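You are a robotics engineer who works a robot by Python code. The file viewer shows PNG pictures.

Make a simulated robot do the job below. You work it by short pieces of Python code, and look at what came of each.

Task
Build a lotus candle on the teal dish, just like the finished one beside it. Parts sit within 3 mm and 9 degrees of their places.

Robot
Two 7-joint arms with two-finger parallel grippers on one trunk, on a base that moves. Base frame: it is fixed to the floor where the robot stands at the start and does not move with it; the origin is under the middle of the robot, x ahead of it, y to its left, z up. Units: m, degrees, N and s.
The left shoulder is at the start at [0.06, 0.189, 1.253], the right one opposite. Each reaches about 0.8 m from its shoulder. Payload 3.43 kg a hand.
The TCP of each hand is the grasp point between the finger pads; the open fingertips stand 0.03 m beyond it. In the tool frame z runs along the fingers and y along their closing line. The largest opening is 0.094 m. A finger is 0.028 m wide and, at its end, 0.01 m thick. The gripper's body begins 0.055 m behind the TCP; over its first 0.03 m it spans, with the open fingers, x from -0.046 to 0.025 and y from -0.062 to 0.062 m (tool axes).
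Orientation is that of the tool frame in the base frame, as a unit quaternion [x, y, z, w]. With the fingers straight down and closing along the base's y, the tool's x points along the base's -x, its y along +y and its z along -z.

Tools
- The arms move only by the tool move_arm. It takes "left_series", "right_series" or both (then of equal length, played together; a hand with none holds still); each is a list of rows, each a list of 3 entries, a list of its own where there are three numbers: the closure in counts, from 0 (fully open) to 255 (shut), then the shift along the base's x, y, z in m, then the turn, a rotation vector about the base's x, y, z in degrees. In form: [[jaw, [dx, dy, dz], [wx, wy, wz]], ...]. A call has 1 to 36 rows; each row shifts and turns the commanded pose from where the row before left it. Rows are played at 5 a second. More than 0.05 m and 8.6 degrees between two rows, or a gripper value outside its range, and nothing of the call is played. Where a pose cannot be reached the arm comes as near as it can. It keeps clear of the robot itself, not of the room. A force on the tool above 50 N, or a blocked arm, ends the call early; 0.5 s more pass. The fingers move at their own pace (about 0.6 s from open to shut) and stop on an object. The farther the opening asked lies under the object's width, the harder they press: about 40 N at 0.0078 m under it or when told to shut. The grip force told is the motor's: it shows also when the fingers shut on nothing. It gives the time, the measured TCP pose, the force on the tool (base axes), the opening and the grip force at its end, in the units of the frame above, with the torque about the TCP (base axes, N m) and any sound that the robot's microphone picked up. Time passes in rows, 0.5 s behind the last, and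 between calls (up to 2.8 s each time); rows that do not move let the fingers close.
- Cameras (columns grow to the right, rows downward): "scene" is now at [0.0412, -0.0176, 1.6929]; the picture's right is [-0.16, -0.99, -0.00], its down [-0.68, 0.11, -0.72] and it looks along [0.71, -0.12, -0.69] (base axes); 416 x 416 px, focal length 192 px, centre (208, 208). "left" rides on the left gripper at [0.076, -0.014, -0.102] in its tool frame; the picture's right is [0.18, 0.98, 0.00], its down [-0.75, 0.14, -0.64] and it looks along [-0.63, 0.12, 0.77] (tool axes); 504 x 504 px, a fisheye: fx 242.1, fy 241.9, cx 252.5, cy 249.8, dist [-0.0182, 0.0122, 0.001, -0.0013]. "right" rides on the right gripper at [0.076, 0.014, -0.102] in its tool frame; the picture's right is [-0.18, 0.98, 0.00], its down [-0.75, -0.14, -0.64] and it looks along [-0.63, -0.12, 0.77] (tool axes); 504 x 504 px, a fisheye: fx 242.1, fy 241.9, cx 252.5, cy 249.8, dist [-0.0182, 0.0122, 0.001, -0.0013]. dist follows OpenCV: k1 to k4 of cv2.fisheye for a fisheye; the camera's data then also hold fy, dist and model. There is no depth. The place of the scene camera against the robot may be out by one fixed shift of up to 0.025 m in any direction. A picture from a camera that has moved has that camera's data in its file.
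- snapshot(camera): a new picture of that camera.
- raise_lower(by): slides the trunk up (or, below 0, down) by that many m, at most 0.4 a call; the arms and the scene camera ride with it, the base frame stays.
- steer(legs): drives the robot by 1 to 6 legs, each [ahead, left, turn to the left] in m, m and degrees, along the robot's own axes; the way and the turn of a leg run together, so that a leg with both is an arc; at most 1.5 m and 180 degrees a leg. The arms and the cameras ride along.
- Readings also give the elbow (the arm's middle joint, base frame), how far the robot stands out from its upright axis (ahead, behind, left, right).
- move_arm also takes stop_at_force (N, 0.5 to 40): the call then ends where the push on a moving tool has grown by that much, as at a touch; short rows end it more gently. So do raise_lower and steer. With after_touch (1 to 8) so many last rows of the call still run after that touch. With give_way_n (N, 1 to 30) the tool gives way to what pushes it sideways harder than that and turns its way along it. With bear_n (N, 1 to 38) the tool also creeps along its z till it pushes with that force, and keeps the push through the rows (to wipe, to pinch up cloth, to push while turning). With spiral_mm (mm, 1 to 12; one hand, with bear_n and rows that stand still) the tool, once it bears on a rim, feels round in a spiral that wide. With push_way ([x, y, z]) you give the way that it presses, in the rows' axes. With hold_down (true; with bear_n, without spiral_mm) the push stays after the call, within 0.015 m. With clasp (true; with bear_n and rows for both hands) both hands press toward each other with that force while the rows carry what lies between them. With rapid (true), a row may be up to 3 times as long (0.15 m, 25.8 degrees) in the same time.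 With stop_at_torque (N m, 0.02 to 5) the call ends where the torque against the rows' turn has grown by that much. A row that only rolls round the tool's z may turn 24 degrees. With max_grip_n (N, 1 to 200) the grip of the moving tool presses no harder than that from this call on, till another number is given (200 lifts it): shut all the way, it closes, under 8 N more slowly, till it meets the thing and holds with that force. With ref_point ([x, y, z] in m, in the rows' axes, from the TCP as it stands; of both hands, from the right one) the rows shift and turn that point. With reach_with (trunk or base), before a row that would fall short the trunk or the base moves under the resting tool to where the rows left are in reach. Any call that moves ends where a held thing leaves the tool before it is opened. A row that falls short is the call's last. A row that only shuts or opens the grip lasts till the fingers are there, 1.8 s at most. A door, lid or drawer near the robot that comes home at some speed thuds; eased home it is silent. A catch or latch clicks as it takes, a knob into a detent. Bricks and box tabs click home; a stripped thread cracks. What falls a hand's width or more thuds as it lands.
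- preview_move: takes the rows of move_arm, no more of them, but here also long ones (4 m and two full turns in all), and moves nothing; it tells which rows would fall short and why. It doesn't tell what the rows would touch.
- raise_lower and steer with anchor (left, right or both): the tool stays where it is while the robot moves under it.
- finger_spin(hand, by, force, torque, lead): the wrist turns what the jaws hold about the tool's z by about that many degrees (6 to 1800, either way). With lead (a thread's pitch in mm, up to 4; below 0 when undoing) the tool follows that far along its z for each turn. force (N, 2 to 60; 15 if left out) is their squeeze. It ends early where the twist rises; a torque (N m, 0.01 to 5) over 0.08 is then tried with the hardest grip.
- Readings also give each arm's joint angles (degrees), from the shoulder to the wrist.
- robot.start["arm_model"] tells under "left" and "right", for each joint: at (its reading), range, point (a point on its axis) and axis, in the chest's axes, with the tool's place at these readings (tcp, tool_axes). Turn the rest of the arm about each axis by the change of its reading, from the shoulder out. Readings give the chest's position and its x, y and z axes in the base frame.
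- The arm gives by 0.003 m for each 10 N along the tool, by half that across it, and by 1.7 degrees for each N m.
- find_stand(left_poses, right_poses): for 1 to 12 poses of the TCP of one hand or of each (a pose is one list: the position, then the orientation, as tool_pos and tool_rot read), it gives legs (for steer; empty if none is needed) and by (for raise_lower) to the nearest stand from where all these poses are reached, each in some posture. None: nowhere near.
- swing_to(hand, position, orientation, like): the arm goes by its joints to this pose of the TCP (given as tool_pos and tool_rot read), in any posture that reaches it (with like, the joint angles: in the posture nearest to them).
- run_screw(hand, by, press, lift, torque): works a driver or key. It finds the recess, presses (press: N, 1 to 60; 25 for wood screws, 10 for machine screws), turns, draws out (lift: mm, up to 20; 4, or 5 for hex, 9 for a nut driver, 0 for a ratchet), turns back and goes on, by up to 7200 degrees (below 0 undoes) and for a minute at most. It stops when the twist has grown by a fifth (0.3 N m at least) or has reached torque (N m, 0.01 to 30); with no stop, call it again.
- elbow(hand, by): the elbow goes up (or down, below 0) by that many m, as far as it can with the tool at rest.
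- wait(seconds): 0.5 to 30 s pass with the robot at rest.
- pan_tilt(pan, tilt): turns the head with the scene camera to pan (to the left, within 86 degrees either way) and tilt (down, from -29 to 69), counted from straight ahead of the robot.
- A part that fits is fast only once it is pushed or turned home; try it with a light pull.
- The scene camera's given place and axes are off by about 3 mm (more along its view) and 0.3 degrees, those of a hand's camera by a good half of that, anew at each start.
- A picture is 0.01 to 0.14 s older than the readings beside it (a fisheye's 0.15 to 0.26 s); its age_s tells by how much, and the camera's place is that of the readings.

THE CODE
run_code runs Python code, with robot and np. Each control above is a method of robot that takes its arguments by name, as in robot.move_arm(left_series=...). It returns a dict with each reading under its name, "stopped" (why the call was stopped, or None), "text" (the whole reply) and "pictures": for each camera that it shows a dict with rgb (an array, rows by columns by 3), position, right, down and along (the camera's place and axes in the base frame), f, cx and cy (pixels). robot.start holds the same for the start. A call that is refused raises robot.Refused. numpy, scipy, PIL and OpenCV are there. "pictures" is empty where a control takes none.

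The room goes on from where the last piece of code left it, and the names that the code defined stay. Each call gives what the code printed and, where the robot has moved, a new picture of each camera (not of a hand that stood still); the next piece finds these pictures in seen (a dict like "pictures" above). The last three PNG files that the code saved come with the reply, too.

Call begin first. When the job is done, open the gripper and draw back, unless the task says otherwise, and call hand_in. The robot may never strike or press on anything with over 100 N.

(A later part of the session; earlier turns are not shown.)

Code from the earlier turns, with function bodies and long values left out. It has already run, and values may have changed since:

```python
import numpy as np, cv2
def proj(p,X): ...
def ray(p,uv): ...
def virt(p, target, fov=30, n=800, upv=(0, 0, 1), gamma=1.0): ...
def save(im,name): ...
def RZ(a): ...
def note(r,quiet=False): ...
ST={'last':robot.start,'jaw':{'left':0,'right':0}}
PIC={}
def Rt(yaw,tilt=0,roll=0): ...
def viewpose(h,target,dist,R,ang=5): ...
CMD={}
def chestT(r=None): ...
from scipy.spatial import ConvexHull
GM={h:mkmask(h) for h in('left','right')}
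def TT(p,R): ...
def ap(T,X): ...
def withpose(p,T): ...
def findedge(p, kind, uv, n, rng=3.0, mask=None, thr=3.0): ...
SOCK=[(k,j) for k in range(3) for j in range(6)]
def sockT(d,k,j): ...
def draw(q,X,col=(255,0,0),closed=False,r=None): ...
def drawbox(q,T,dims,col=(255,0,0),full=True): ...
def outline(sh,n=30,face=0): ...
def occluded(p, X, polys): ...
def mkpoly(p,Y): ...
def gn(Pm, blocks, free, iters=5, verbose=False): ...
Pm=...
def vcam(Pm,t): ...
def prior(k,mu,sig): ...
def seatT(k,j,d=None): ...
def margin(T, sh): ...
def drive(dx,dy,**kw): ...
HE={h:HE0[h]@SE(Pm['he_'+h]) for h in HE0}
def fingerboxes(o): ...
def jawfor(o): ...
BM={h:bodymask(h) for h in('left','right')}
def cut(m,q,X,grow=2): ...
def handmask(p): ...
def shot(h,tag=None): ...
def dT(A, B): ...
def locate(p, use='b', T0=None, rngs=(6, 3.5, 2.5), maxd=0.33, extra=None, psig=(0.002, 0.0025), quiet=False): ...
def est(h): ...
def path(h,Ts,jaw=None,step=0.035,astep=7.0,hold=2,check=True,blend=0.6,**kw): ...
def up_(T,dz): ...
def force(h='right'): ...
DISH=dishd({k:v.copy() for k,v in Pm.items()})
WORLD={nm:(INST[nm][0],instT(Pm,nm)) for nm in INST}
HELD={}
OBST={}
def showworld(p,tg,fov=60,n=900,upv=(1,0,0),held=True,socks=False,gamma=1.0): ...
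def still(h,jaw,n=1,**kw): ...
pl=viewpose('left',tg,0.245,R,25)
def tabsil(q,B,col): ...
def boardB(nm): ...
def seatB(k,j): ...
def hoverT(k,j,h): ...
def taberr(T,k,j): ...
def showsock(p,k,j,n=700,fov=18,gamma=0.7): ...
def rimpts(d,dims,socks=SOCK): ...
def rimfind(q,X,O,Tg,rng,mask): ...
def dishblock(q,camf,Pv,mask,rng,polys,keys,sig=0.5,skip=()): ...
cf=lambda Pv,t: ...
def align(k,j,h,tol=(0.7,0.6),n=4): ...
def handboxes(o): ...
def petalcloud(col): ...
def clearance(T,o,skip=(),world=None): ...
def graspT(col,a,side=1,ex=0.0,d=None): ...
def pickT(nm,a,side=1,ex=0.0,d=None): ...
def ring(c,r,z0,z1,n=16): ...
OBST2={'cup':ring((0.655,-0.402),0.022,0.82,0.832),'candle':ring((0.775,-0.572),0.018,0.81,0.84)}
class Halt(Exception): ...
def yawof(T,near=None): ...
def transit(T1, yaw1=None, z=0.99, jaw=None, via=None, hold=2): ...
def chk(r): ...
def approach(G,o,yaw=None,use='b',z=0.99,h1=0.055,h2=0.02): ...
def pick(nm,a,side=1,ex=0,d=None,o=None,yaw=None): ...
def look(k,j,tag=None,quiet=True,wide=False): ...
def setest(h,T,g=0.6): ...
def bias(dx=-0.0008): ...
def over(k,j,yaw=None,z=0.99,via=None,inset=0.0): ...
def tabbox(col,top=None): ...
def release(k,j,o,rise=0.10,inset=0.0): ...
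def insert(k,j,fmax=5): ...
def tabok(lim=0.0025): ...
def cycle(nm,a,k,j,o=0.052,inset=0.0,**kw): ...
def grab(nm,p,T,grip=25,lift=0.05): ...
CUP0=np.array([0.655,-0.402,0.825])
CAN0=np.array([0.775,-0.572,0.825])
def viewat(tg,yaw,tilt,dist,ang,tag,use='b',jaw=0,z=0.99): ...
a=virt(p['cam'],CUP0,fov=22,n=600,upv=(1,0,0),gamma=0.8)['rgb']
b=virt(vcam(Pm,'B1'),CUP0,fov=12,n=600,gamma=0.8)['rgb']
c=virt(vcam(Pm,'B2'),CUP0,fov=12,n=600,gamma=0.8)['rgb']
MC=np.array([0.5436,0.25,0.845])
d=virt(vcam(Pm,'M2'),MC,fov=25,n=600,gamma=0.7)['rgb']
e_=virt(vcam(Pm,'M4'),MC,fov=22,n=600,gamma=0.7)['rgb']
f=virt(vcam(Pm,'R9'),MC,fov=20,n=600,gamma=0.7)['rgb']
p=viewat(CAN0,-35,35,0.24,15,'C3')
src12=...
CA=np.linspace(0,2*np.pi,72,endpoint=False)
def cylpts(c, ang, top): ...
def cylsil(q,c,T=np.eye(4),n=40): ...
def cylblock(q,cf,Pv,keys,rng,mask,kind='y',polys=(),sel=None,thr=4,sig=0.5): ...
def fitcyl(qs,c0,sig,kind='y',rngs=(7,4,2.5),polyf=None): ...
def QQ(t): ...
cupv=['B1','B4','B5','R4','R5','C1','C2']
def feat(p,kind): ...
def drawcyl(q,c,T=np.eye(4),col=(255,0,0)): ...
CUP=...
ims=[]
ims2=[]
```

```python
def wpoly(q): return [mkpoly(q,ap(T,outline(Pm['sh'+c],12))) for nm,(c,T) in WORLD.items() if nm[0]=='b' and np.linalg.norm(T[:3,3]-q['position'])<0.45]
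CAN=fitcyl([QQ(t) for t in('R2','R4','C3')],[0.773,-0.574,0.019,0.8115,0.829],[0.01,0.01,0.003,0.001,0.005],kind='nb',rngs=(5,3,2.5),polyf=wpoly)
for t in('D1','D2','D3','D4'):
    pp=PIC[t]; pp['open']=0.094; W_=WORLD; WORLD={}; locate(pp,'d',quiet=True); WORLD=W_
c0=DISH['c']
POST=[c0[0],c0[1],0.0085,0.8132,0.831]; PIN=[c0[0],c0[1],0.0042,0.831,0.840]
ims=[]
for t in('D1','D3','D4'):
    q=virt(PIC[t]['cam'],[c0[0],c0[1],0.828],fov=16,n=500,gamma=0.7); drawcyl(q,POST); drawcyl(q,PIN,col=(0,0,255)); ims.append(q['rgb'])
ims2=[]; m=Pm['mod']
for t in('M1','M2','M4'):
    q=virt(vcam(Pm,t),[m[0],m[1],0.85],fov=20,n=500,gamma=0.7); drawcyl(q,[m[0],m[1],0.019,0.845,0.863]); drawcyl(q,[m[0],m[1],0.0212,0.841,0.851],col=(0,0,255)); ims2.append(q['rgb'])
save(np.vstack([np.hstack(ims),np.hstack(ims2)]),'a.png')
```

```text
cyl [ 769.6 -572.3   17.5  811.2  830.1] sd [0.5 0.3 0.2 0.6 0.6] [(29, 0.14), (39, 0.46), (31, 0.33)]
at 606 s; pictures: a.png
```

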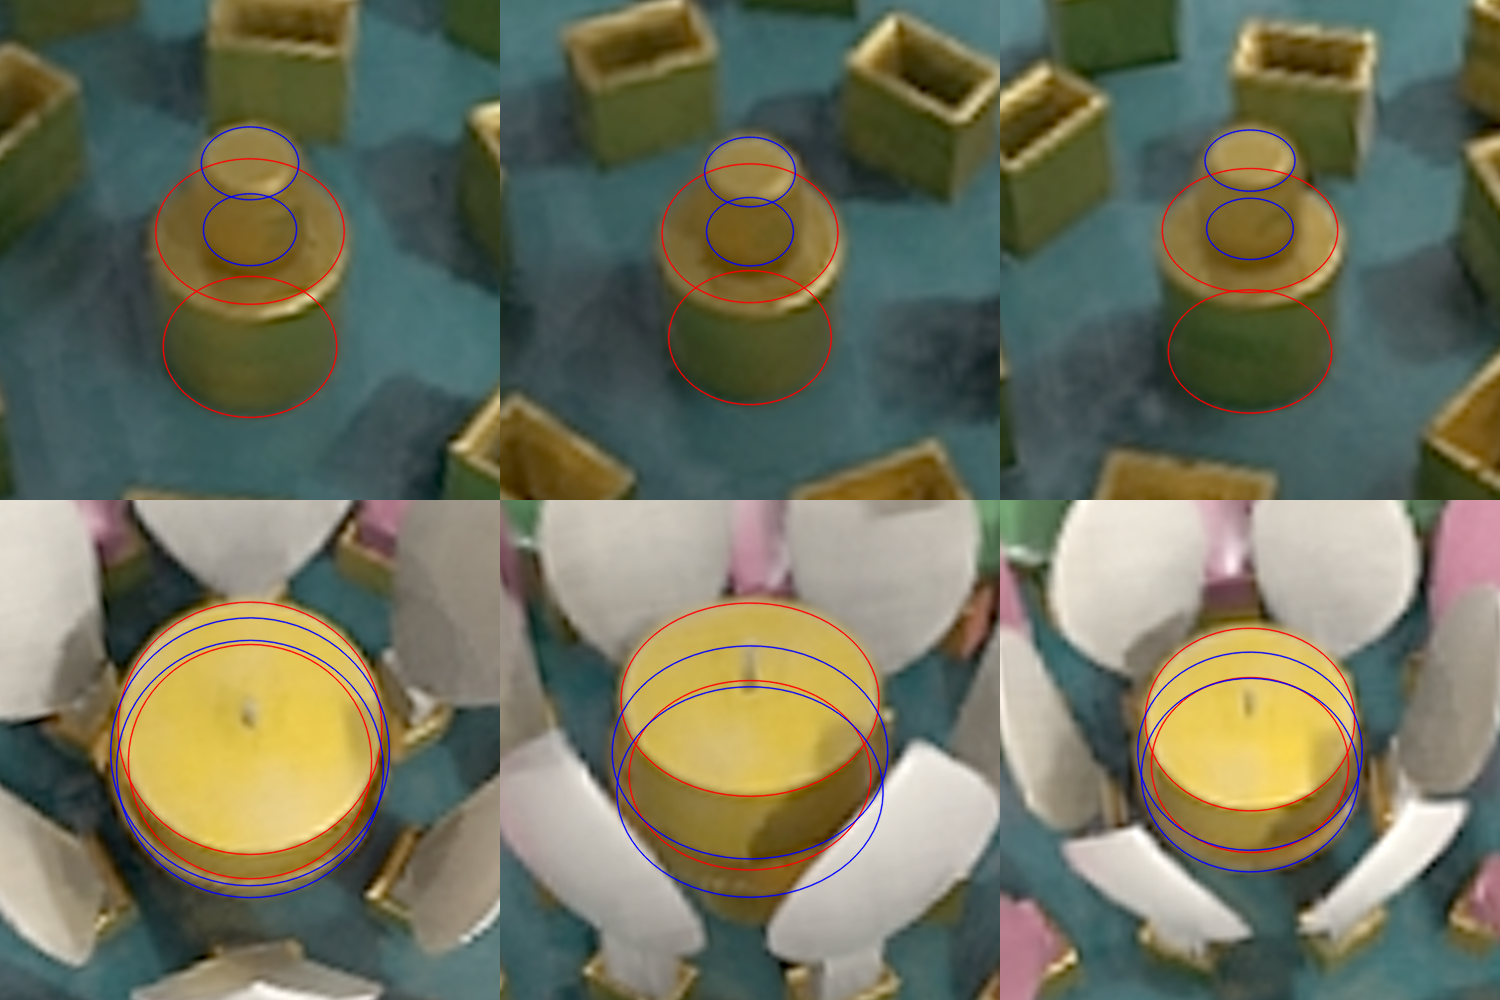

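```python
POST=[c0[0],c0[1],0.009,0.8132,0.8305]; PIN=[c0[0],c0[1],0.005,0.8305,0.840]
CUP=np.array([0.6634,-0.4108,0.0215,0.8212,0.831])
def seecyl(p,c,kind='nb',sig=(0.003,0.003,0.0005,0.0005,0.0002),rngs=(5,3,2.5)):
    return fitcyl([(p['cam'],p['mask'] if 'mask' in p else handmask(p))],c,sig,kind,rngs,polyf=wpoly)
def cylservo(c,Gf,h,n=2,tol=0.0007,**kw):
    for i in range(n+1):
        p=shot('right'); T=locate(p,'b',quiet=True); setest('right',T); p['mask']=handmask(p); c2=seecyl(p,c); c=c.copy(); c[:2]=c2[:2]
        H=up_(Gf(c),h); el=T[:3,:3].T@(H[:3,3]-T[:3,3]); print('  err (tool axes)',(el*1e3).round(1),'F',force().round(1))
        if (abs(el[1])<tol and np.linalg.norm(el)<2.2*tol) or i==n: return p,T,c
        chk(path('right',[H],hold=3,**kw))
Gf=lambda c: TT([c[0],c[1],0.8465],Rt(0,0))
print(clearance(Gf(CUP),0.053,['cup']))
transit(up_(Gf(CUP),0.06),0,jaw=jawfor(0.053),hold=3)
p,T,CUP=cylservo(CUP,Gf,0.06,n=1,tol=0.0015)
chk(path('right',[up_(Gf(CUP),0.022)],step=0.008,hold=3,stop_at_force=5))
p,T,CUP=cylservo(CUP,Gf,0.022,n=2,tol=0.001,stop_at_force=5)
chk(path('right',[Gf(CUP)],step=0.004,hold=3,stop_at_force=4))
p,T,CUP=cylservo(CUP,Gf,0,n=3,stop_at_force=4)
q=virt(p['cam'],[CUP[0],CUP[1],0.828],fov=40,n=800,upv=(1,0,0)); drawcyl(q,CUP); save(q,'a.png')
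```

```text
gap 8.9 (b23/b) wall 116.3 floor 3.5
  cyl [ 662.9 -410.5   20.9  821.2  831. ] sd [0.1 0.1 0.1 0.5 0.2] [(38, 0.16)]
  err (tool axes) [-3.  -2.2  2.1] F [-0.  -0.3 -0.4]
  cyl [ 662.9 -410.5   20.9  821.1  831. ] sd [0.1 0.1 0.1 0.5 0.2] [(38, 0.19)]
  err (tool axes) [0.5 0.3 0.1] F [-0.   0.1  0. ]
  cyl [ 662.6 -410.2   20.8  821.3  831. ] sd [0.1 0.1 0.1 0.4 0.2] [(40, 0.14)]
  err (tool axes) [-0.1 -0.5 -0.2] F [-0.1 -0.  -0.4]
locate: nothing seen
  cyl [ 662.9 -409.4   20.8  821.   831. ] sd [0.2 0.1 0.1 0.4 0.2] [(38, 0.22)]
  err (tool axes) [-0.1 -0.7 -1.6] F [ 0.  -0.1  0. ]
locate: nothing seen
  cyl [ 662.6 -409.3   20.6  820.9  831. ] sd [0.2 0.1 0.1 0.4 0.2] [(39, 0.21)]
  err (tool axes) [ 0.6  0.5 -0.2] F [-0.1  0.1  0. ]
at 615 s; pictures: scene, right, a.png
```

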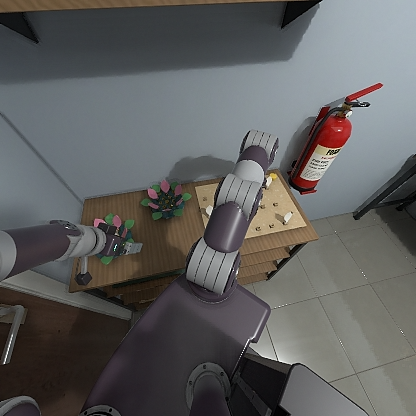

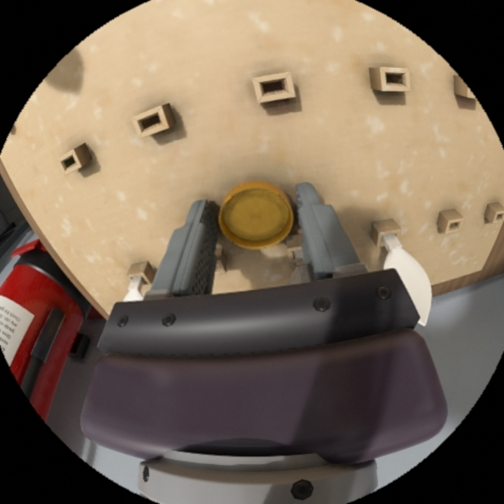

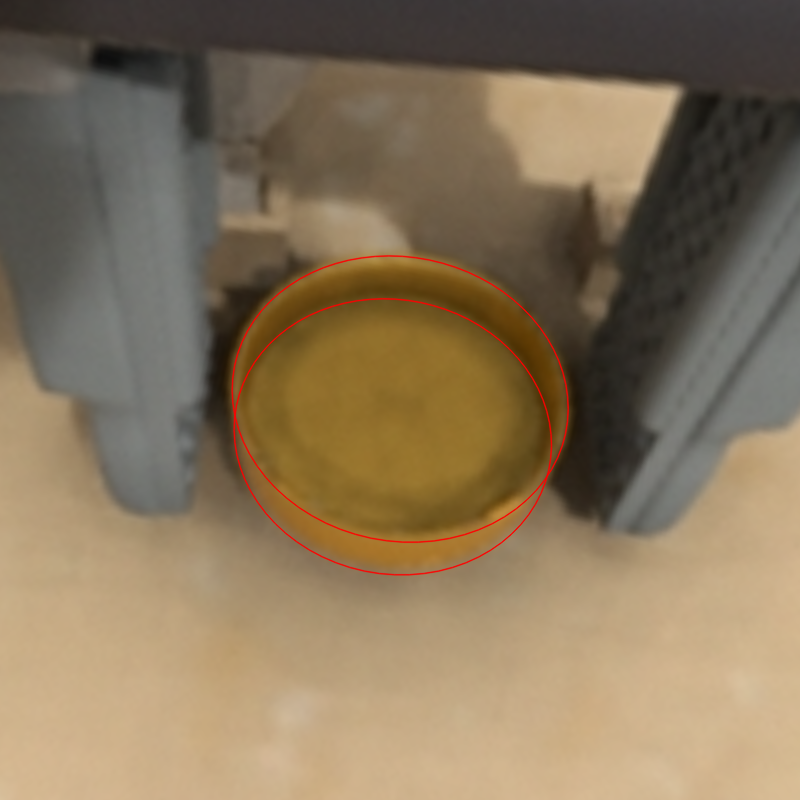

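```python
r=still('right',255,5,max_grip_n=20); print(r['right_grip_width'],r['right_grip_force'],force().round(1))
p1=shot('right','cup_shut'); Tcup=T.copy()
chk(path('right',[up_(T,0.014)],step=0.002,hold=0,stop_at_force=7,blend=0.3))
r=path('right',[up_(T,0.05)],step=0.012,hold=3); print(r['right_grip_width'],force().round(1))
OBST2.pop('cup'); HELD.update(col='cup',T=None,name='cup')
p=shot('right','cup_up')
a=virt(withpose(p,HE['right']),(0,0,0.025),fov=40,n=700,upv=(-1,0,0))['rgb']
transit(TT([0.58,-0.09,0.99],Rt(40,0)),40,hold=3)
r=path('left',[TT(pl+[-0.02,0.02,0.02],Rt(-40,35)),TT(pl,Rt(-50,50))],hold=3)
L=shot('left','cupL'); Rp=shot('right','cupR')
b=virt(withpose(L,L['T0']@HE['left']),ap(Rp['T0'],[[0,0,0.022]])[0],fov=18,n=700,gamma=0.7)['rgb']
save(np.hstack([a,b]),'a.png')
```

```text
0.042 17.4 [-0.  -0.1  0.2]
0.042 [-0.1  0.2 -0.4]
at 626 s; pictures: scene, right, left, a.png
```

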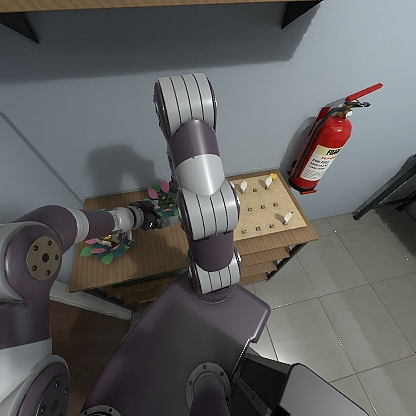

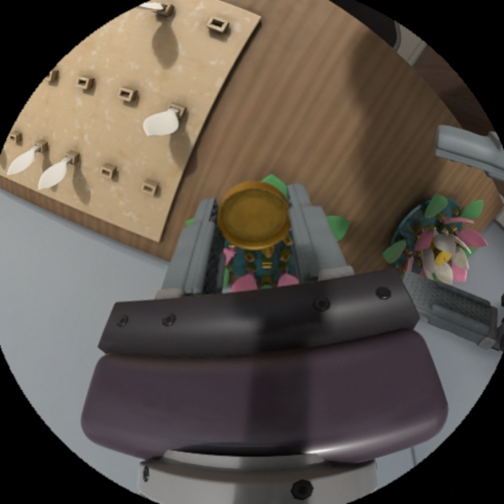

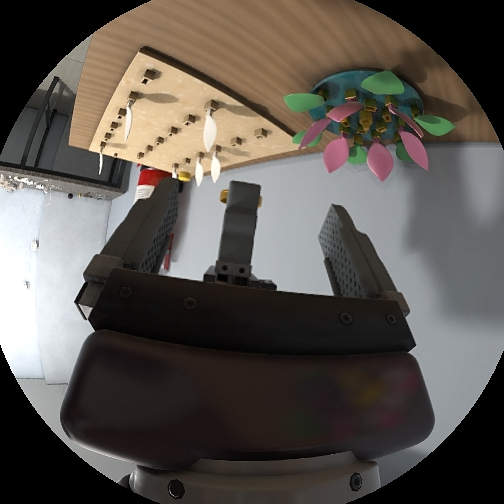

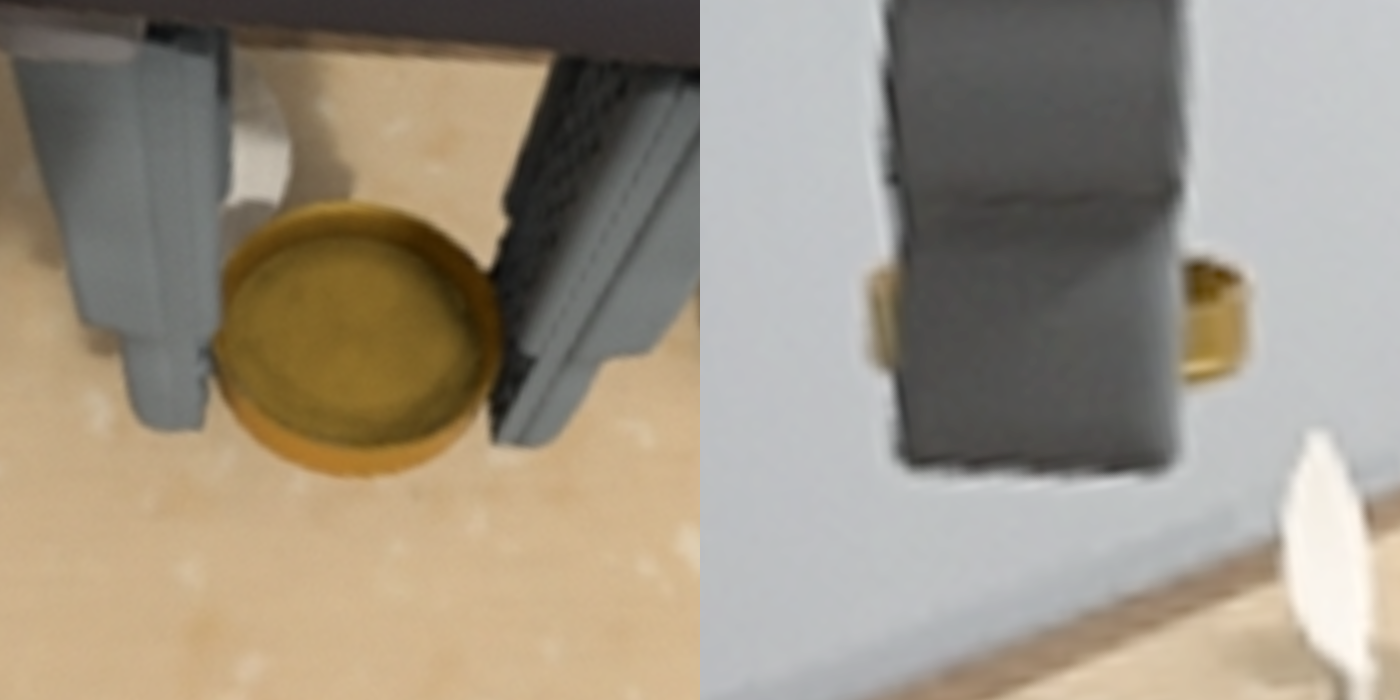

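```python
vb=virt(withpose(L,L['T0']@HE['left']),ap(Rp['T0'],[[0,0,0.022]])[0],fov=18,n=700)
Ti=np.linalg.inv(Rp['T0']); o=ap(Ti,[vb['position']])[0]; print('left camera in right tool frame',o)
def hit(uv,y):
    d=Ti[:3,:3]@ray(vb,uv)[0]; return ((o+d*(y-o[1])/d[1])*1e3).round(1)
print('finger',hit((200,430),0.031),hit((481,430),0.031),hit((340,470),0.031))
print('cup',hit((168,315),0.0),hit((552,315),0.0),hit((552,277),0),hit((550,365),0))
# own camera, in the tool frame
qo=withpose(Rp,HE['right']); qo2=withpose(PIC['cup_up'],HE['right'])
for zt in(0.014,0.0155,0.017):
    c=fitcyl([(qo2,handmask(PIC['cup_up']))],[0,0,0.021,zt+0.0098,zt],[0.003,0.003,0.001,0.0005,0.00005],'nb',(4,2.5))
```

```text
left camera in right tool frame [ 0.0095  0.2439 -0.0326]
finger [-13.7  31.   23.5] [14.3 31.  23.1] [ 0.3 31.  27.4]
cup [-20.6   0.   18.2] [22.8  0.  17.8] [22.7  0.  13.4] [22.7  0.  23.5]
  cyl [ 1.  -0.2 21.  23.6 14. ] sd [0.1 0.1 0.1 0.5 0. ] [(22, 0.12)]
  cyl [ 0.  -0.3 21.3 25.1 15.5] sd [0.1 0.1 0.1 0.5 0. ] [(22, 0.11)]
  cyl [-0.9 -0.5 21.6 26.7 17. ] sd [0.1 0.1 0.1 0.5 0. ] [(22, 0.1)]
at 626 s; pictures: none, as the robot has not moved
```

```python
def handmask(p,held=True):
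    h=p['hand']; m=BM[h].copy(); q=withpose(p,HE[h])
    for b in fingerboxes(p['open']): cut(m,q,b)
    if held and h=='right' and HELD.get('pts') is not None: cut(m,q,HELD['pts'],3)
    return m
Rh=Tcup[:3,:3]
HELD['B']=TT([-0.0005,-0.0004,0.0363],Rh.T); HELD['pts']=ring((-0.0005,-0.0004),0.0215,0.016,0.027)
path('left',[TT([0.40,0.12,1.05],Rt(-30,25))])
def cenT(z,yaw=0): return TT([DISH['c'][0],DISH['c'][1],z],RZ(yaw))@np.linalg.inv(HELD['B'])
def clook(wide=False):
    p=shot('right'); T=locate(p,'d',quiet=not wide,rngs=(6,4,2.5) if wide else (4,3,2.5),T0=TT(p['T0'][:3,3]+ST.get('doff',0),p['T0'][:3,:3])); setest('right',T)
    B=T@HELD['B']; e=np.r_[B[:2,3]-DISH['c'],B[2,3]]*1e3; print('  at',e.round(2),'tilt',np.degrees(B[:2,2]).round(2),'F',force().round(1)); return p,T,e
print(clearance(cenT(0.8305),0.052))
transit(cenT(0.90),0,hold=4); p,T,e=clook(True)
chk(path('right',[cenT(0.865)],step=0.008,hold=3,stop_at_force=4)); p,T,e=clook()
chk(path('right',[cenT(0.846)],step=0.005,hold=3,stop_at_force=4)); p,T,e=clook(True)
q=showworld(p,(0.70,0,0.835),fov=60,n=900)
for kk,jj in SOCK: drawbox(q,sockT(DISH,kk,jj),DISH['dims'],full=False)
drawcyl(q,PIN,col=(0,0,255)); drawcyl(q,[0,0,0.0215,0.0102,0.020],T@HELD['B'],(255,255,0)); save(q,'a.png')
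```

```text
gap 7.7 (sockets/f) wall 66.0 floor 23.7
  locate right n=411 med=0.20  vs reading [ 1.6  0.3 -0.1] [-0.23 -0.03 -0.34] sd [0.18 0.18 0.18]
  at [  0.72   0.29 898.81] tilt [-0.11  0.29] F [ 0.4 -0.  -0.7]
  at [ -0.93   0.22 864.1 ] tilt [-0.16  0.31] F [ 0.3 -0.  -0.4]
  locate right n=353 med=0.18  vs reading [ 1.4  0.1 -0.2] [-0.27 -0.13 -0.34] sd [0.08 0.09 0.12]
  at [  0.38  -0.09 847.33] tilt [ 0.06 -0.16] F [-0.   0.1 -0.2]
at 634 s; pictures: scene, right, left, a.png
```

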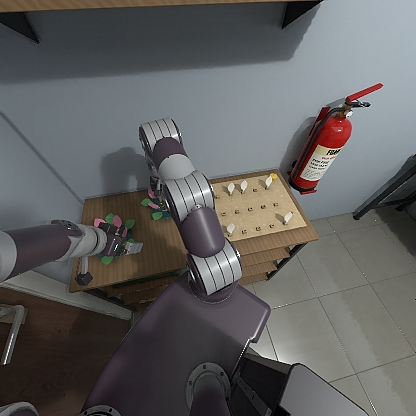

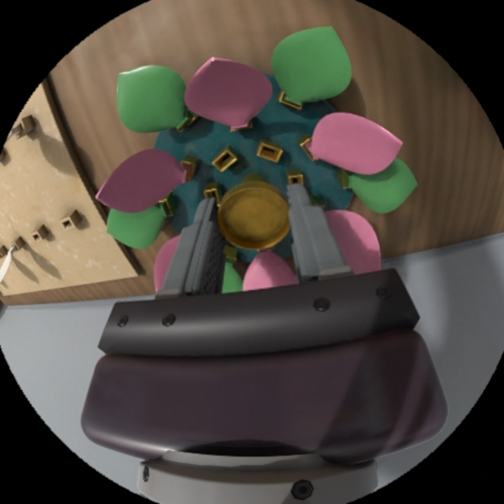

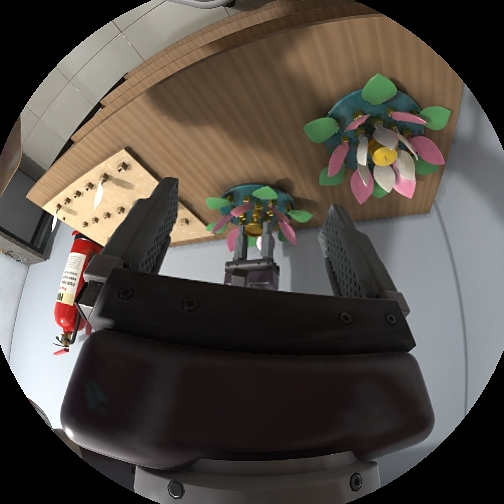

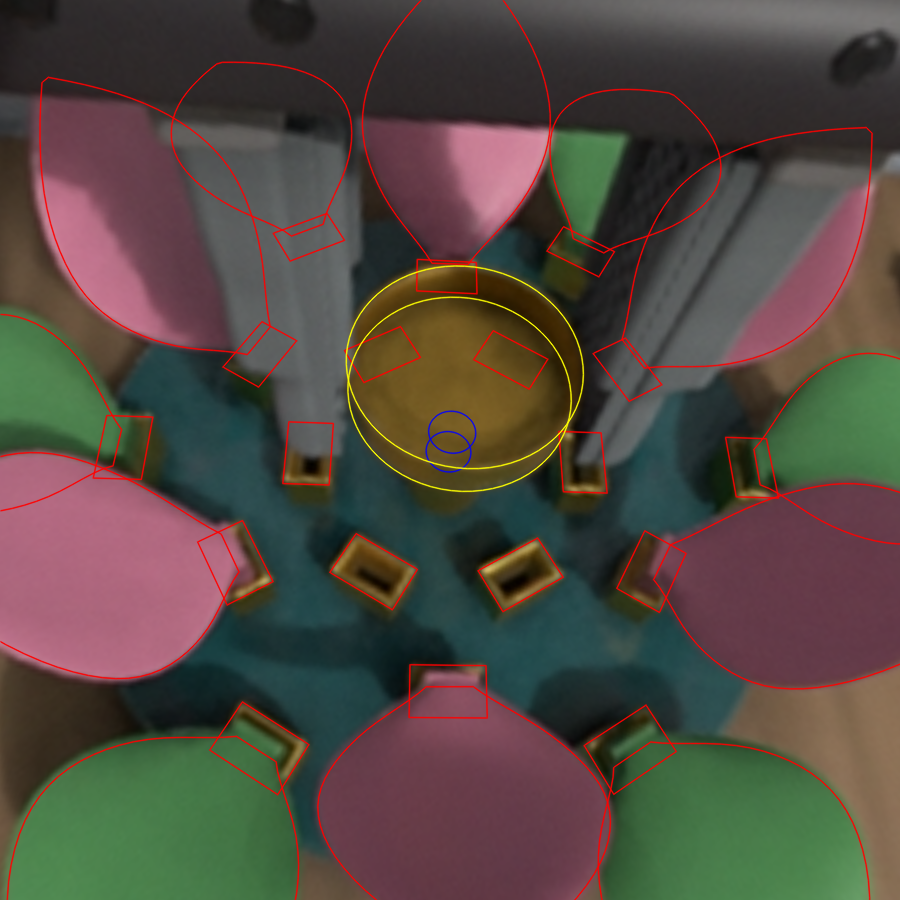

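```python
for i in range(3):
    chk(path('right',[cenT(0.8435)],step=0.002,hold=3,stop_at_force=4)); p,T,e=clook()
    if np.hypot(*e[:2])<0.7: break
r=path('right',[cenT(0.835)],step=0.0007,hold=4,stop_at_force=5); p,T,e=clook()
```

```text
at [  1.35   0.41 844.63] tilt [ 0.14 -0.16] F [-0.1  0.2 -0.8]
  at [  0.63  -0.31 842.34] tilt [0.06 0.16] F [-0.   0.1 -0.6]
  at [  0.21   0.35 843.33] tilt [0.08 0.17] F [-0.4  0.1 -0.9]
STOPPED: stopped in row 11 (right hand): the force on the tool changed by as much as was asked; the commanded pose now lies on the row's line, as far along as the tool got
  at [  0.18   0.58 838.48] tilt [-0.15  0.31] F [ 1.4 -0.7 -0.7]
at 641 s; pictures: scene, right
```

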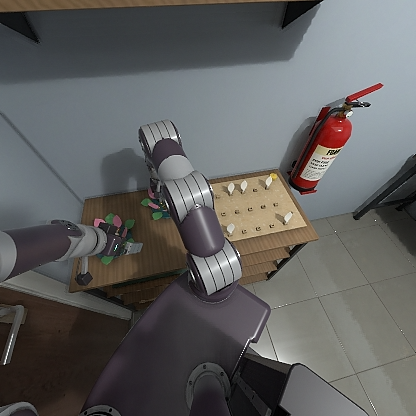

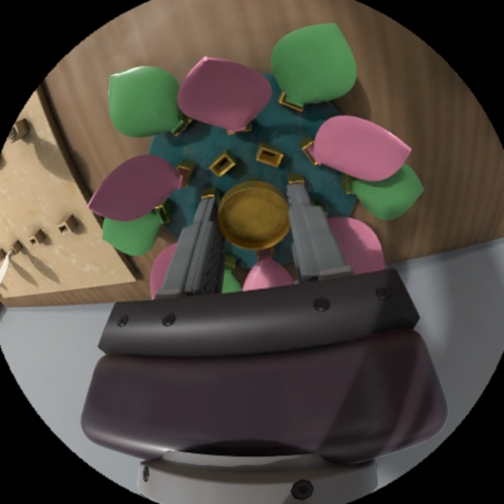

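```python
r=note(robot.wait(seconds=1)); print(force(),r['right_wrist_torque'])
Tg=est('right'); Tg[:3,3]+=[0.0005,-0.0006,0]; Tm=Tg.copy(); Tg[2,3]-=0.005
r=path('right',[Tm,Tg],step=0.0006,hold=4,stop_at_force=6); p,T,e=clook()
r=note(robot.wait(seconds=1)); print(force(),r['right_wrist_torque'])
```

```text
[ 1.76 -1.3   0.83] [-0.05, -0.08, 0.0]
  at [  0.82  -0.28 832.21] tilt [-0.05  0.24] F [ 0.  -0.1 -0.4]
[ 0.1   0.08 -0.53] [-0.02, 0.02, 0.02]
at 646 s; pictures: scene, right
```

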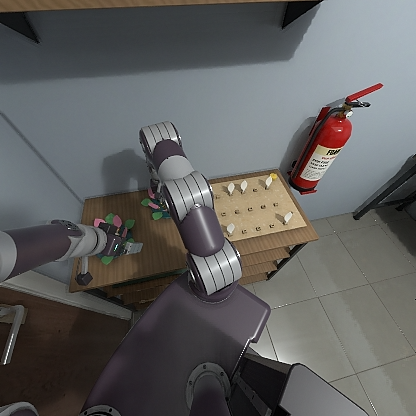

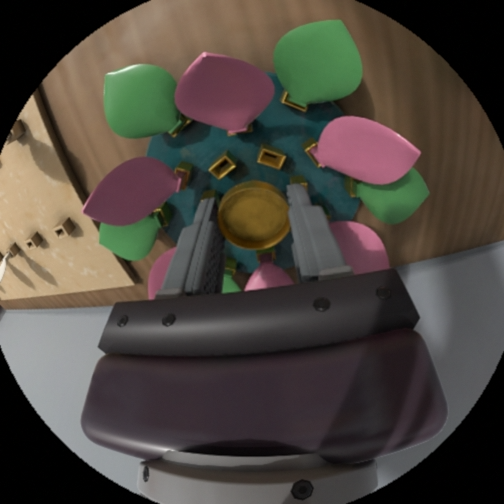

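```python
Tg=est('right'); Tg[2,3]-=0.0045
r=path('right',[Tg],step=0.0005,hold=4,stop_at_force=6); p,T,e=clook()
r=note(robot.wait(seconds=1)); print(force(),r['right_wrist_torque'])
```

```text
at [  0.97   0.39 829.76] tilt [-0.04  0.25] F [-0.5 -0.9  0.8]
[-0.33 -0.7   0.55] [0.01, -0.02, 0.02]
at 650 s; pictures: scene
```

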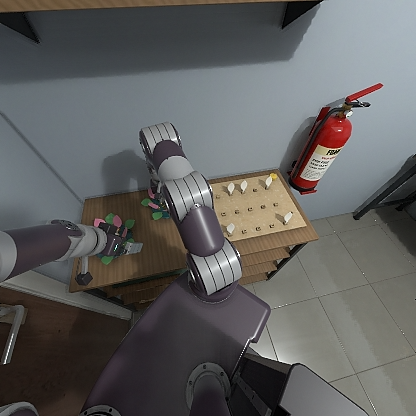

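```python
Tg=est('right'); Tg[2,3]-=0.0025
r=path('right',[Tg],step=0.0005,hold=4,stop_at_force=6); p,T,e=clook()
r=note(robot.wait(seconds=1)); print(force(),r['right_wrist_torque'])
```

```text
STOPPED: stopped in row 6 (right hand): the force on the tool changed by as much as was asked; the commanded pose now lies on the row's line, as far along as the tool got
  at [  0.98   0.4  829.77] tilt [-0.01  0.28] F [-1.1 -1.8  1.3]
[-0.4 -1.2  0.8] [-0.02, 0.01, 0.04]
at 652 s; pictures: scene
```

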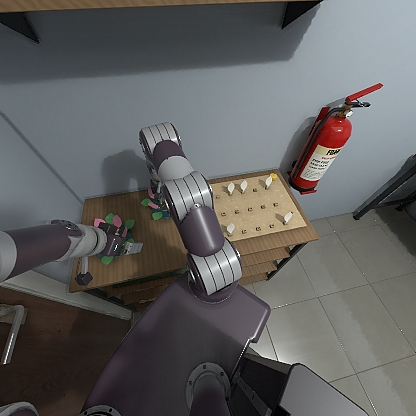

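```python
r=still('right',jawfor(0.052),3); print(r['right_grip_width'],force().round(1)); HELD.clear()
OBST['cup']=ring(DISH['c'],0.022,0.839,0.851)
T=est('right')
chk(path('right',[up_(T,0.02)],step=0.005,hold=0,stop_at_force=4,blend=0.3))
path('right',[up_(T,0.07)],hold=3)
p=shot('right','cup_placed'); T=locate(p,'d'); setest('right',T)
def dpoly(q): return [mkpoly(q,ap(T,outline(Pm['sh'+c],12))) for nm,(c,T) in WORLD.items() if nm[0]=='d']
CUPD=fitcyl([(p['cam'],handmask(p))],[DISH['c'][0],DISH['c'][1],0.0214,0.840,0.8498],[0.002,0.002,0.0005,0.0005,0.0002],'brass',(3,2.5),dpoly)
q=showworld(p,(0.70,0,0.835),fov=60,n=900); drawcyl(q,CUPD,col=(255,255,0)); save(q,'a.png')
```

```text
0.0521 [-0.2 -0.2 -0. ]
  locate right n=450 med=0.20  vs reading [ 1.8  0.7 -0.5] [-0.19 -0.13 -0.26] sd [0.18 0.19 0.18]
  cyl [703.    0.3  21.7 840.2 849.8] sd [0.2 0.1 0.1 0.5 0.2] [(37, 0.22)]
at 656 s; pictures: scene, right, a.png
```

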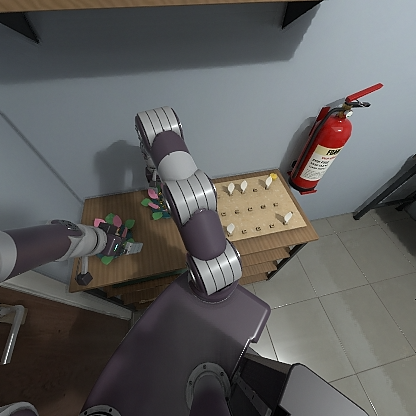

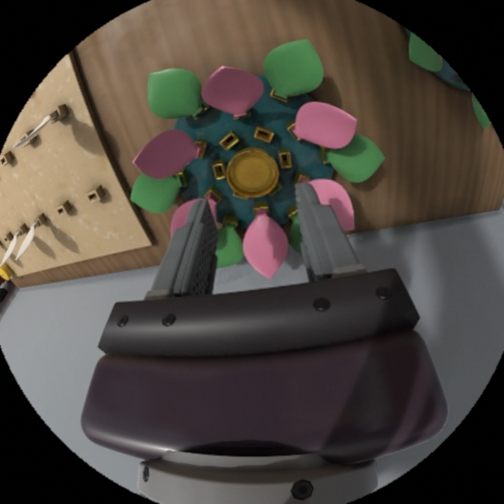

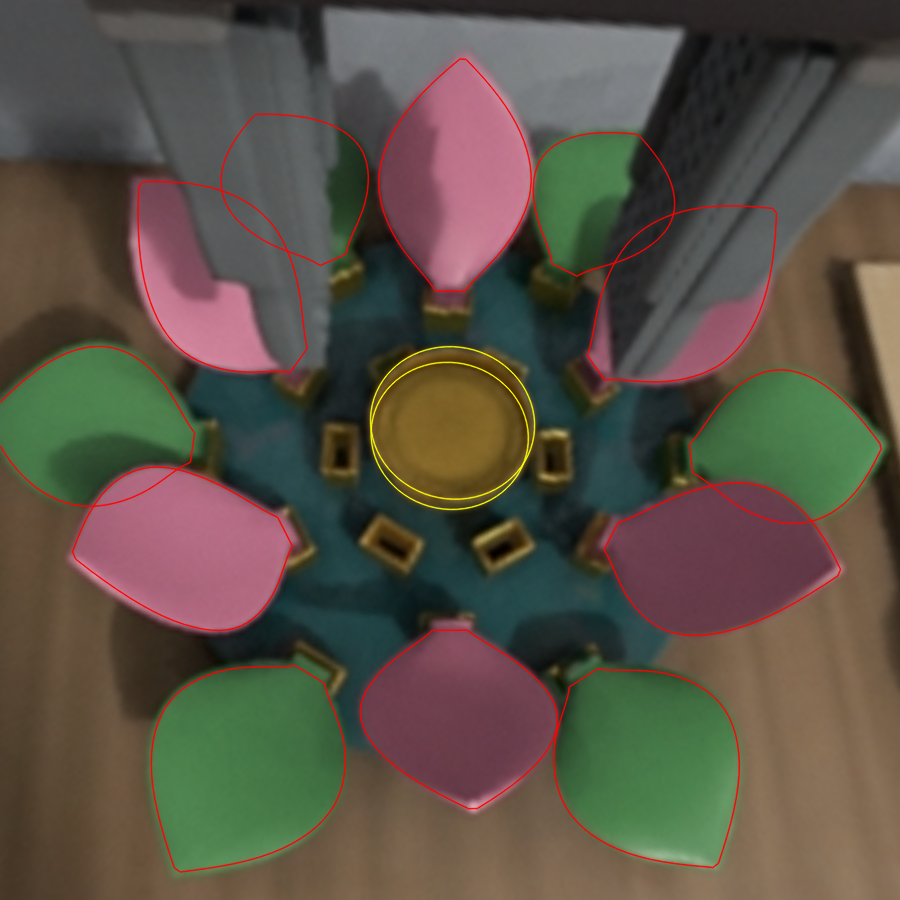

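```python
C0=np.array([0.7018,0,0.845])
pa=viewat(C0,80,25,0.2,12,'cupA',use='d',jaw=0,z=0.96)
pb=viewat(C0,-70,20,0.2,12,'cupB',use='d',jaw=0,z=0.96)
CUPD=fitcyl([(x['cam'],handmask(x)) for x in(PIC['cup_placed'],pa,pb)],[0.702,0,0.0214,0.840,0.8505],[0.002,0.002,0.0005,0.003,0.003],'brass',(3,2.5,2),dpoly)
ims=[]
for x in(pa,pb):
    q=virt(x['cam'],C0,fov=25,n=700,gamma=0.7); drawcyl(q,CUPD,col=(255,255,0)); ims.append(q['rgb'])
save(np.hstack(ims),'a.png')
```

```text
cupA [ 0.7141 -0.0107  0.9444] gap 35.7 (d10/f) wall 40.5 floor 98.3
  locate right n=464 med=0.24  vs reading [ 2.4 -0.4 -0.4] [-0.13 -0.17 -0.22] sd [0.13 0.16 0.17]
cupB [ 0.6888 -0.0051  0.9448] gap 38.2 (d13/f) wall 65.8 floor 98.8
  locate right n=483 med=0.23  vs reading [0.8 1.3 0.4] [-0.1  -0.07 -0.14] sd [0.14 0.17 0.16]
  cyl [701.9   0.4  21.5 842.6 851.8] sd [0.1 0.1 0.1 0.3 0.2] [(35, 0.23), (37, 0.19), (39, 0.17)]
at 665 s; pictures: scene, right, a.png
```

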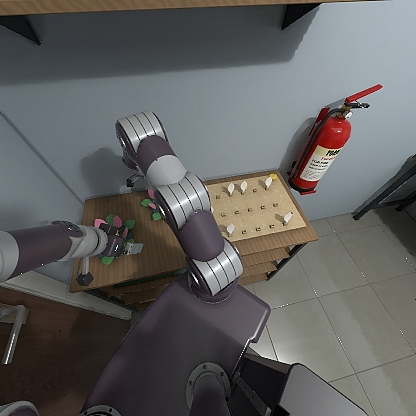

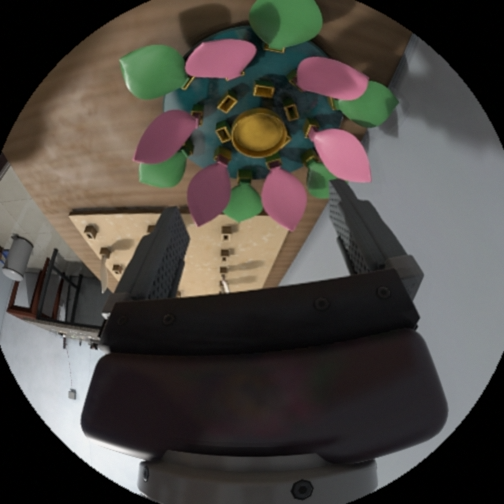

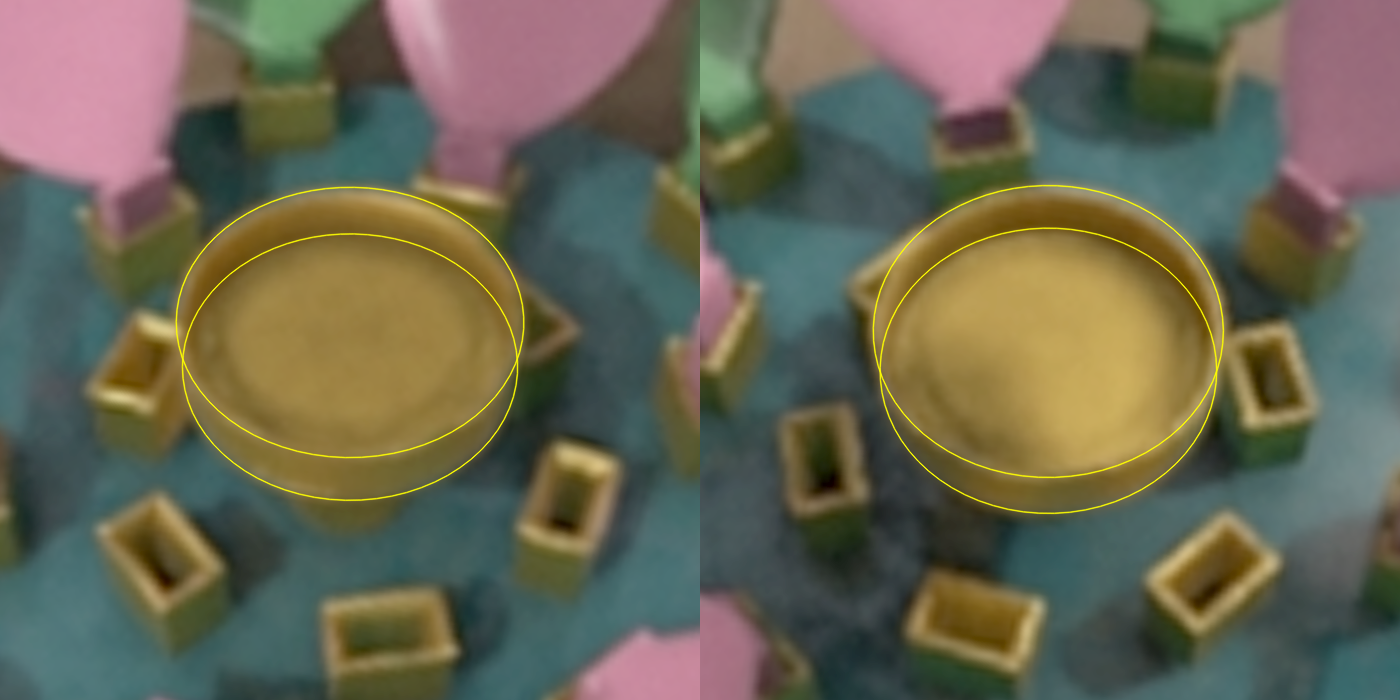

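```python
OBST['cup']=ring(CUPD[:2],0.022,0.842,0.852)
shB=np.array([0.253,-0.25])
Wd=dict(WORLD); OBST2['candle_on']=ring(DISH['c'],0.019,0.852,0.864); OBST2['candle']=ring(CAN[:2],0.019,0.811,0.830)
def canT(xy,zb,yaw,tilt,up=0.0105):
    R=Rt(yaw,tilt); return TT(np.array([xy[0],xy[1],zb+up])-0.03*R[:,2],R)
for yaw,tilt in((-30,15),(-30,20),(-50,20),(-60,25),(0,20),(10,25)):
    G=canT(CAN[:2],0.811,yaw,tilt); H=canT(DISH['c'],0.8455,25,tilt)
    print(yaw,tilt,clearance(G,0.048,['candle']),int(1e3*margin(G,shB)[0]),'|',clearance(H,0.046,['candle_on']),int(1e3*margin(H,shB)[0]))
WPLAN=[('b01',4,1,10),('b05',3,1,0),('b10',5,1,20),('b23',1,-1,15),('b25',2,-1,20),('b22',0,-1,10)]
for nm,j,side,b in WPLAN:
    G=pickT(nm,b,side,0,0.012); H=seatT(0,j,DISH)@graspT('w',b,side,0,0.012)
    print(nm,'pick:',clearance(G,0.018,[nm,'candle'],Wd),'reach',int(1e3*margin(G,shB)[0]),'| place',j,clearance(H,0.014,[],Wd),'reach',int(1e3*margin(H,shB if j else np.array([0.25,-0.02]))[0]),'yaw',round(yawof(H)))
    Wd.pop(nm); Wd['d0%d'%j]=('w',seatT(0,j,DISH))
```

```text
-30 15 gap 23.6 (b25/B) wall 29.7 floor 4.9 21 | gap 1.2 (cup/f) wall 83.9 floor 39.4 117
-30 20 gap 16.7 (b25/B) wall 35.8 floor 3.7 50 | gap 0.8 (cup/f) wall 91.0 floor 38.2 145
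-50 20 gap 17.2 (b25/B) wall 23.0 floor 3.7 44 | gap 0.8 (cup/f) wall 91.0 floor 38.2 145
-60 25 gap 7.6 (b25/B) wall 21.8 floor 2.6 56 | gap 0.5 (cup/f) wall 91.5 floor 37.1 170
0 20 gap -1.0 (b25/B) wall 46.7 floor 3.7 29 | gap 0.8 (cup/f) wall 91.0 floor 38.2 145
10 25 gap 4.0 (b25/B) wall 48.1 floor 2.6 30 | gap 0.5 (cup/f) wall 91.5 floor 37.1 170
b01 pick: gap 81.7 (b10/B) wall 263.3 floor 47.0 reach 234 | place 4 gap 5.3 (candle_on/f) wall 80.2 floor 50.6 reach 113 yaw 0
b05 pick: gap 162.8 (b25/B) wall 261.2 floor 49.6 reach 130 | place 3 gap 5.6 (candle_on/f) wall 98.6 floor 52.8 reach 103 yaw -60
b10 pick: gap 97.3 (d24/f) wall 155.4 floor 45.0 reach 124 | place 5 gap 4.0 (candle_on/f) wall 26.4 floor 48.8 reach 68 yaw 60
b23 pick: gap 35.9 (b22/f) wall 46.0 floor 46.3 reach 29 | place 1 gap 4.8 (candle_on/f) wall 84.7 floor 49.6 reach 50 yaw 0
b25 pick: gap 78.2 (b22/C) wall 45.5 floor 45.0 reach 8 | place 2 gap 4.1 (candle_on/f) wall 110.5 floor 48.8 reach 164 yaw 60
b22 pick: gap 137.2 (d15/C) wall 46.0 floor 47.2 reach 31 | place 0 gap 5.1 (candle_on/f) wall 18.0 floor 50.6 reach 27 yaw -60
at 665 s; pictures: none, as the robot has not moved
```

```python
transit(TT([0.62,-0.15,1.0],Rt(-20,10)),-20)
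drive(0.003,-0.125,anchor='left')
c,C=chestT(); print('shoulders',c+C@[0.0584,-0.1877,0],c+C@[0.0584,0.1899,0],CMD['left'][0],CMD['right'][0],ST['last']['left_joint angles'])
Gf=lambda c: canT(c[:2],0.811,-30,18,0.011)
CAN=np.array([0.7705,-0.5728,0.0186,0.8112,0.8295])
transit(up_(Gf(CAN),0.10),-30,jaw=jawfor(0.048),hold=3)
p,T,CAN=cylservo(CAN,Gf,0.10,n=0)
q=virt(p['cam'],[CAN[0],CAN[1],0.828],fov=35,n=800,upv=(1,0,0)); drawcyl(q,CAN); save(q,'a.png')
```

```text
[0.0797, -0.163, 44.4] [0.0818, -0.1651, 1.1596]
shoulders [ 0.2549 -0.2583  1.1593] [-0.0094  0.0114  1.1598] [0.402  0.1176 1.0526] [ 0.6203 -0.2806  0.9993] [-20.7, 26.6, -0.9, 116.3, 43.6, 29.5, -91.0]
  cyl [ 772.4 -572.6   19.4  811.3  829.5] sd [0.2 0.2 0.1 0.5 0.2] [(40, 0.35)]
  err (tool axes) [-0.4  1.7  2.3] F [ 0.3 -0.2 -0.3]
at 674 s; pictures: scene, right, a.png
```

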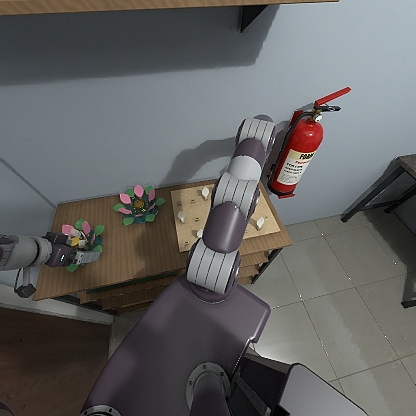

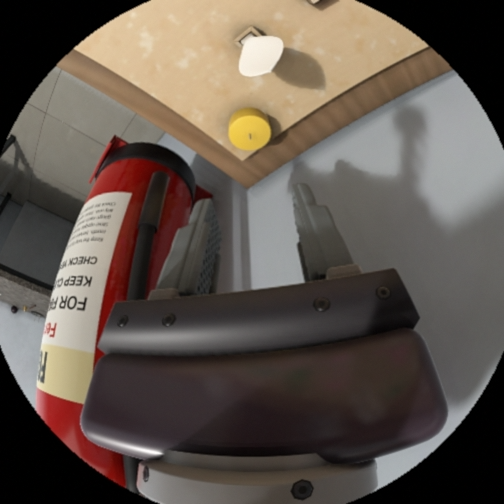

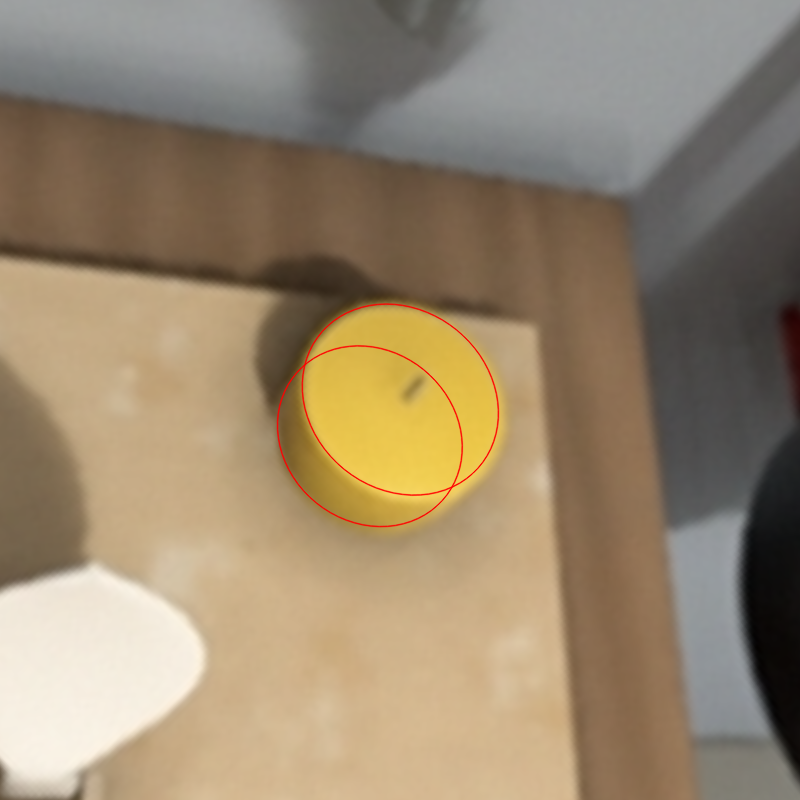

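```python
CAN[2]=0.0194
chk(path('right',[up_(Gf(CAN),0.05)],step=0.01,hold=3,stop_at_force=5))
p,T,CAN=cylservo(CAN,Gf,0.05,n=1,tol=0.0012,stop_at_force=5)
chk(path('right',[up_(Gf(CAN),0.02)],step=0.006,hold=3,stop_at_force=5))
p,T,CAN=cylservo(CAN,Gf,0.02,n=2,tol=0.001,stop_at_force=5)
chk(path('right',[Gf(CAN)],step=0.004,hold=3,stop_at_force=4))
p,T,CAN=cylservo(CAN,Gf,0,n=3,stop_at_force=4)
print(ST['last']['right_joint angles'],dT(p['T0'],T))
q=virt(p['cam'],[CAN[0],CAN[1],0.828],fov=40,n=800,upv=-T[:3,0]); drawcyl(q,CAN); save(q,'a.png')
```

```text
cyl [ 771.  -572.9   18.4  810.4  829.6] sd [0.2 0.1 0.1 0.4 0.2] [(44, 0.48)]
  err (tool axes) [ 0.8  0.2 -2.5] F [ 0.2 -0.3 -0.2]
  cyl [ 771.  -572.9   18.3  810.2  829.7] sd [0.2 0.2 0.1 0.3 0.2] [(46, 0.32)]
  err (tool axes) [-0.6 -0.7  0.9] F [0.3 0.1 0.1]
  cyl [ 770.6 -572.3   18.1  810.3  829.6] sd [0.2 0.2 0.1 0.3 0.2] [(36, 0.43)]
  err (tool axes) [ 0.1  0.4 -2.2] F [ 0.  -0.1 -0.2]
  cyl [ 770.7 -572.4   18.2  810.5  829.6] sd [0.2 0.2 0.1 0.4 0.2] [(37, 0.48)]
  err (tool axes) [ 0.   0.2 -0.7] F [-0.   0.  -0.1]
[76.0, 71.9, 3.7, 59.6, 0.7, 26.4, -2.3] (array([-0. , -1.4, -0.9]), array([-0.01,  0.09,  0.02]))
at 682 s; pictures: scene, right, a.png
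```

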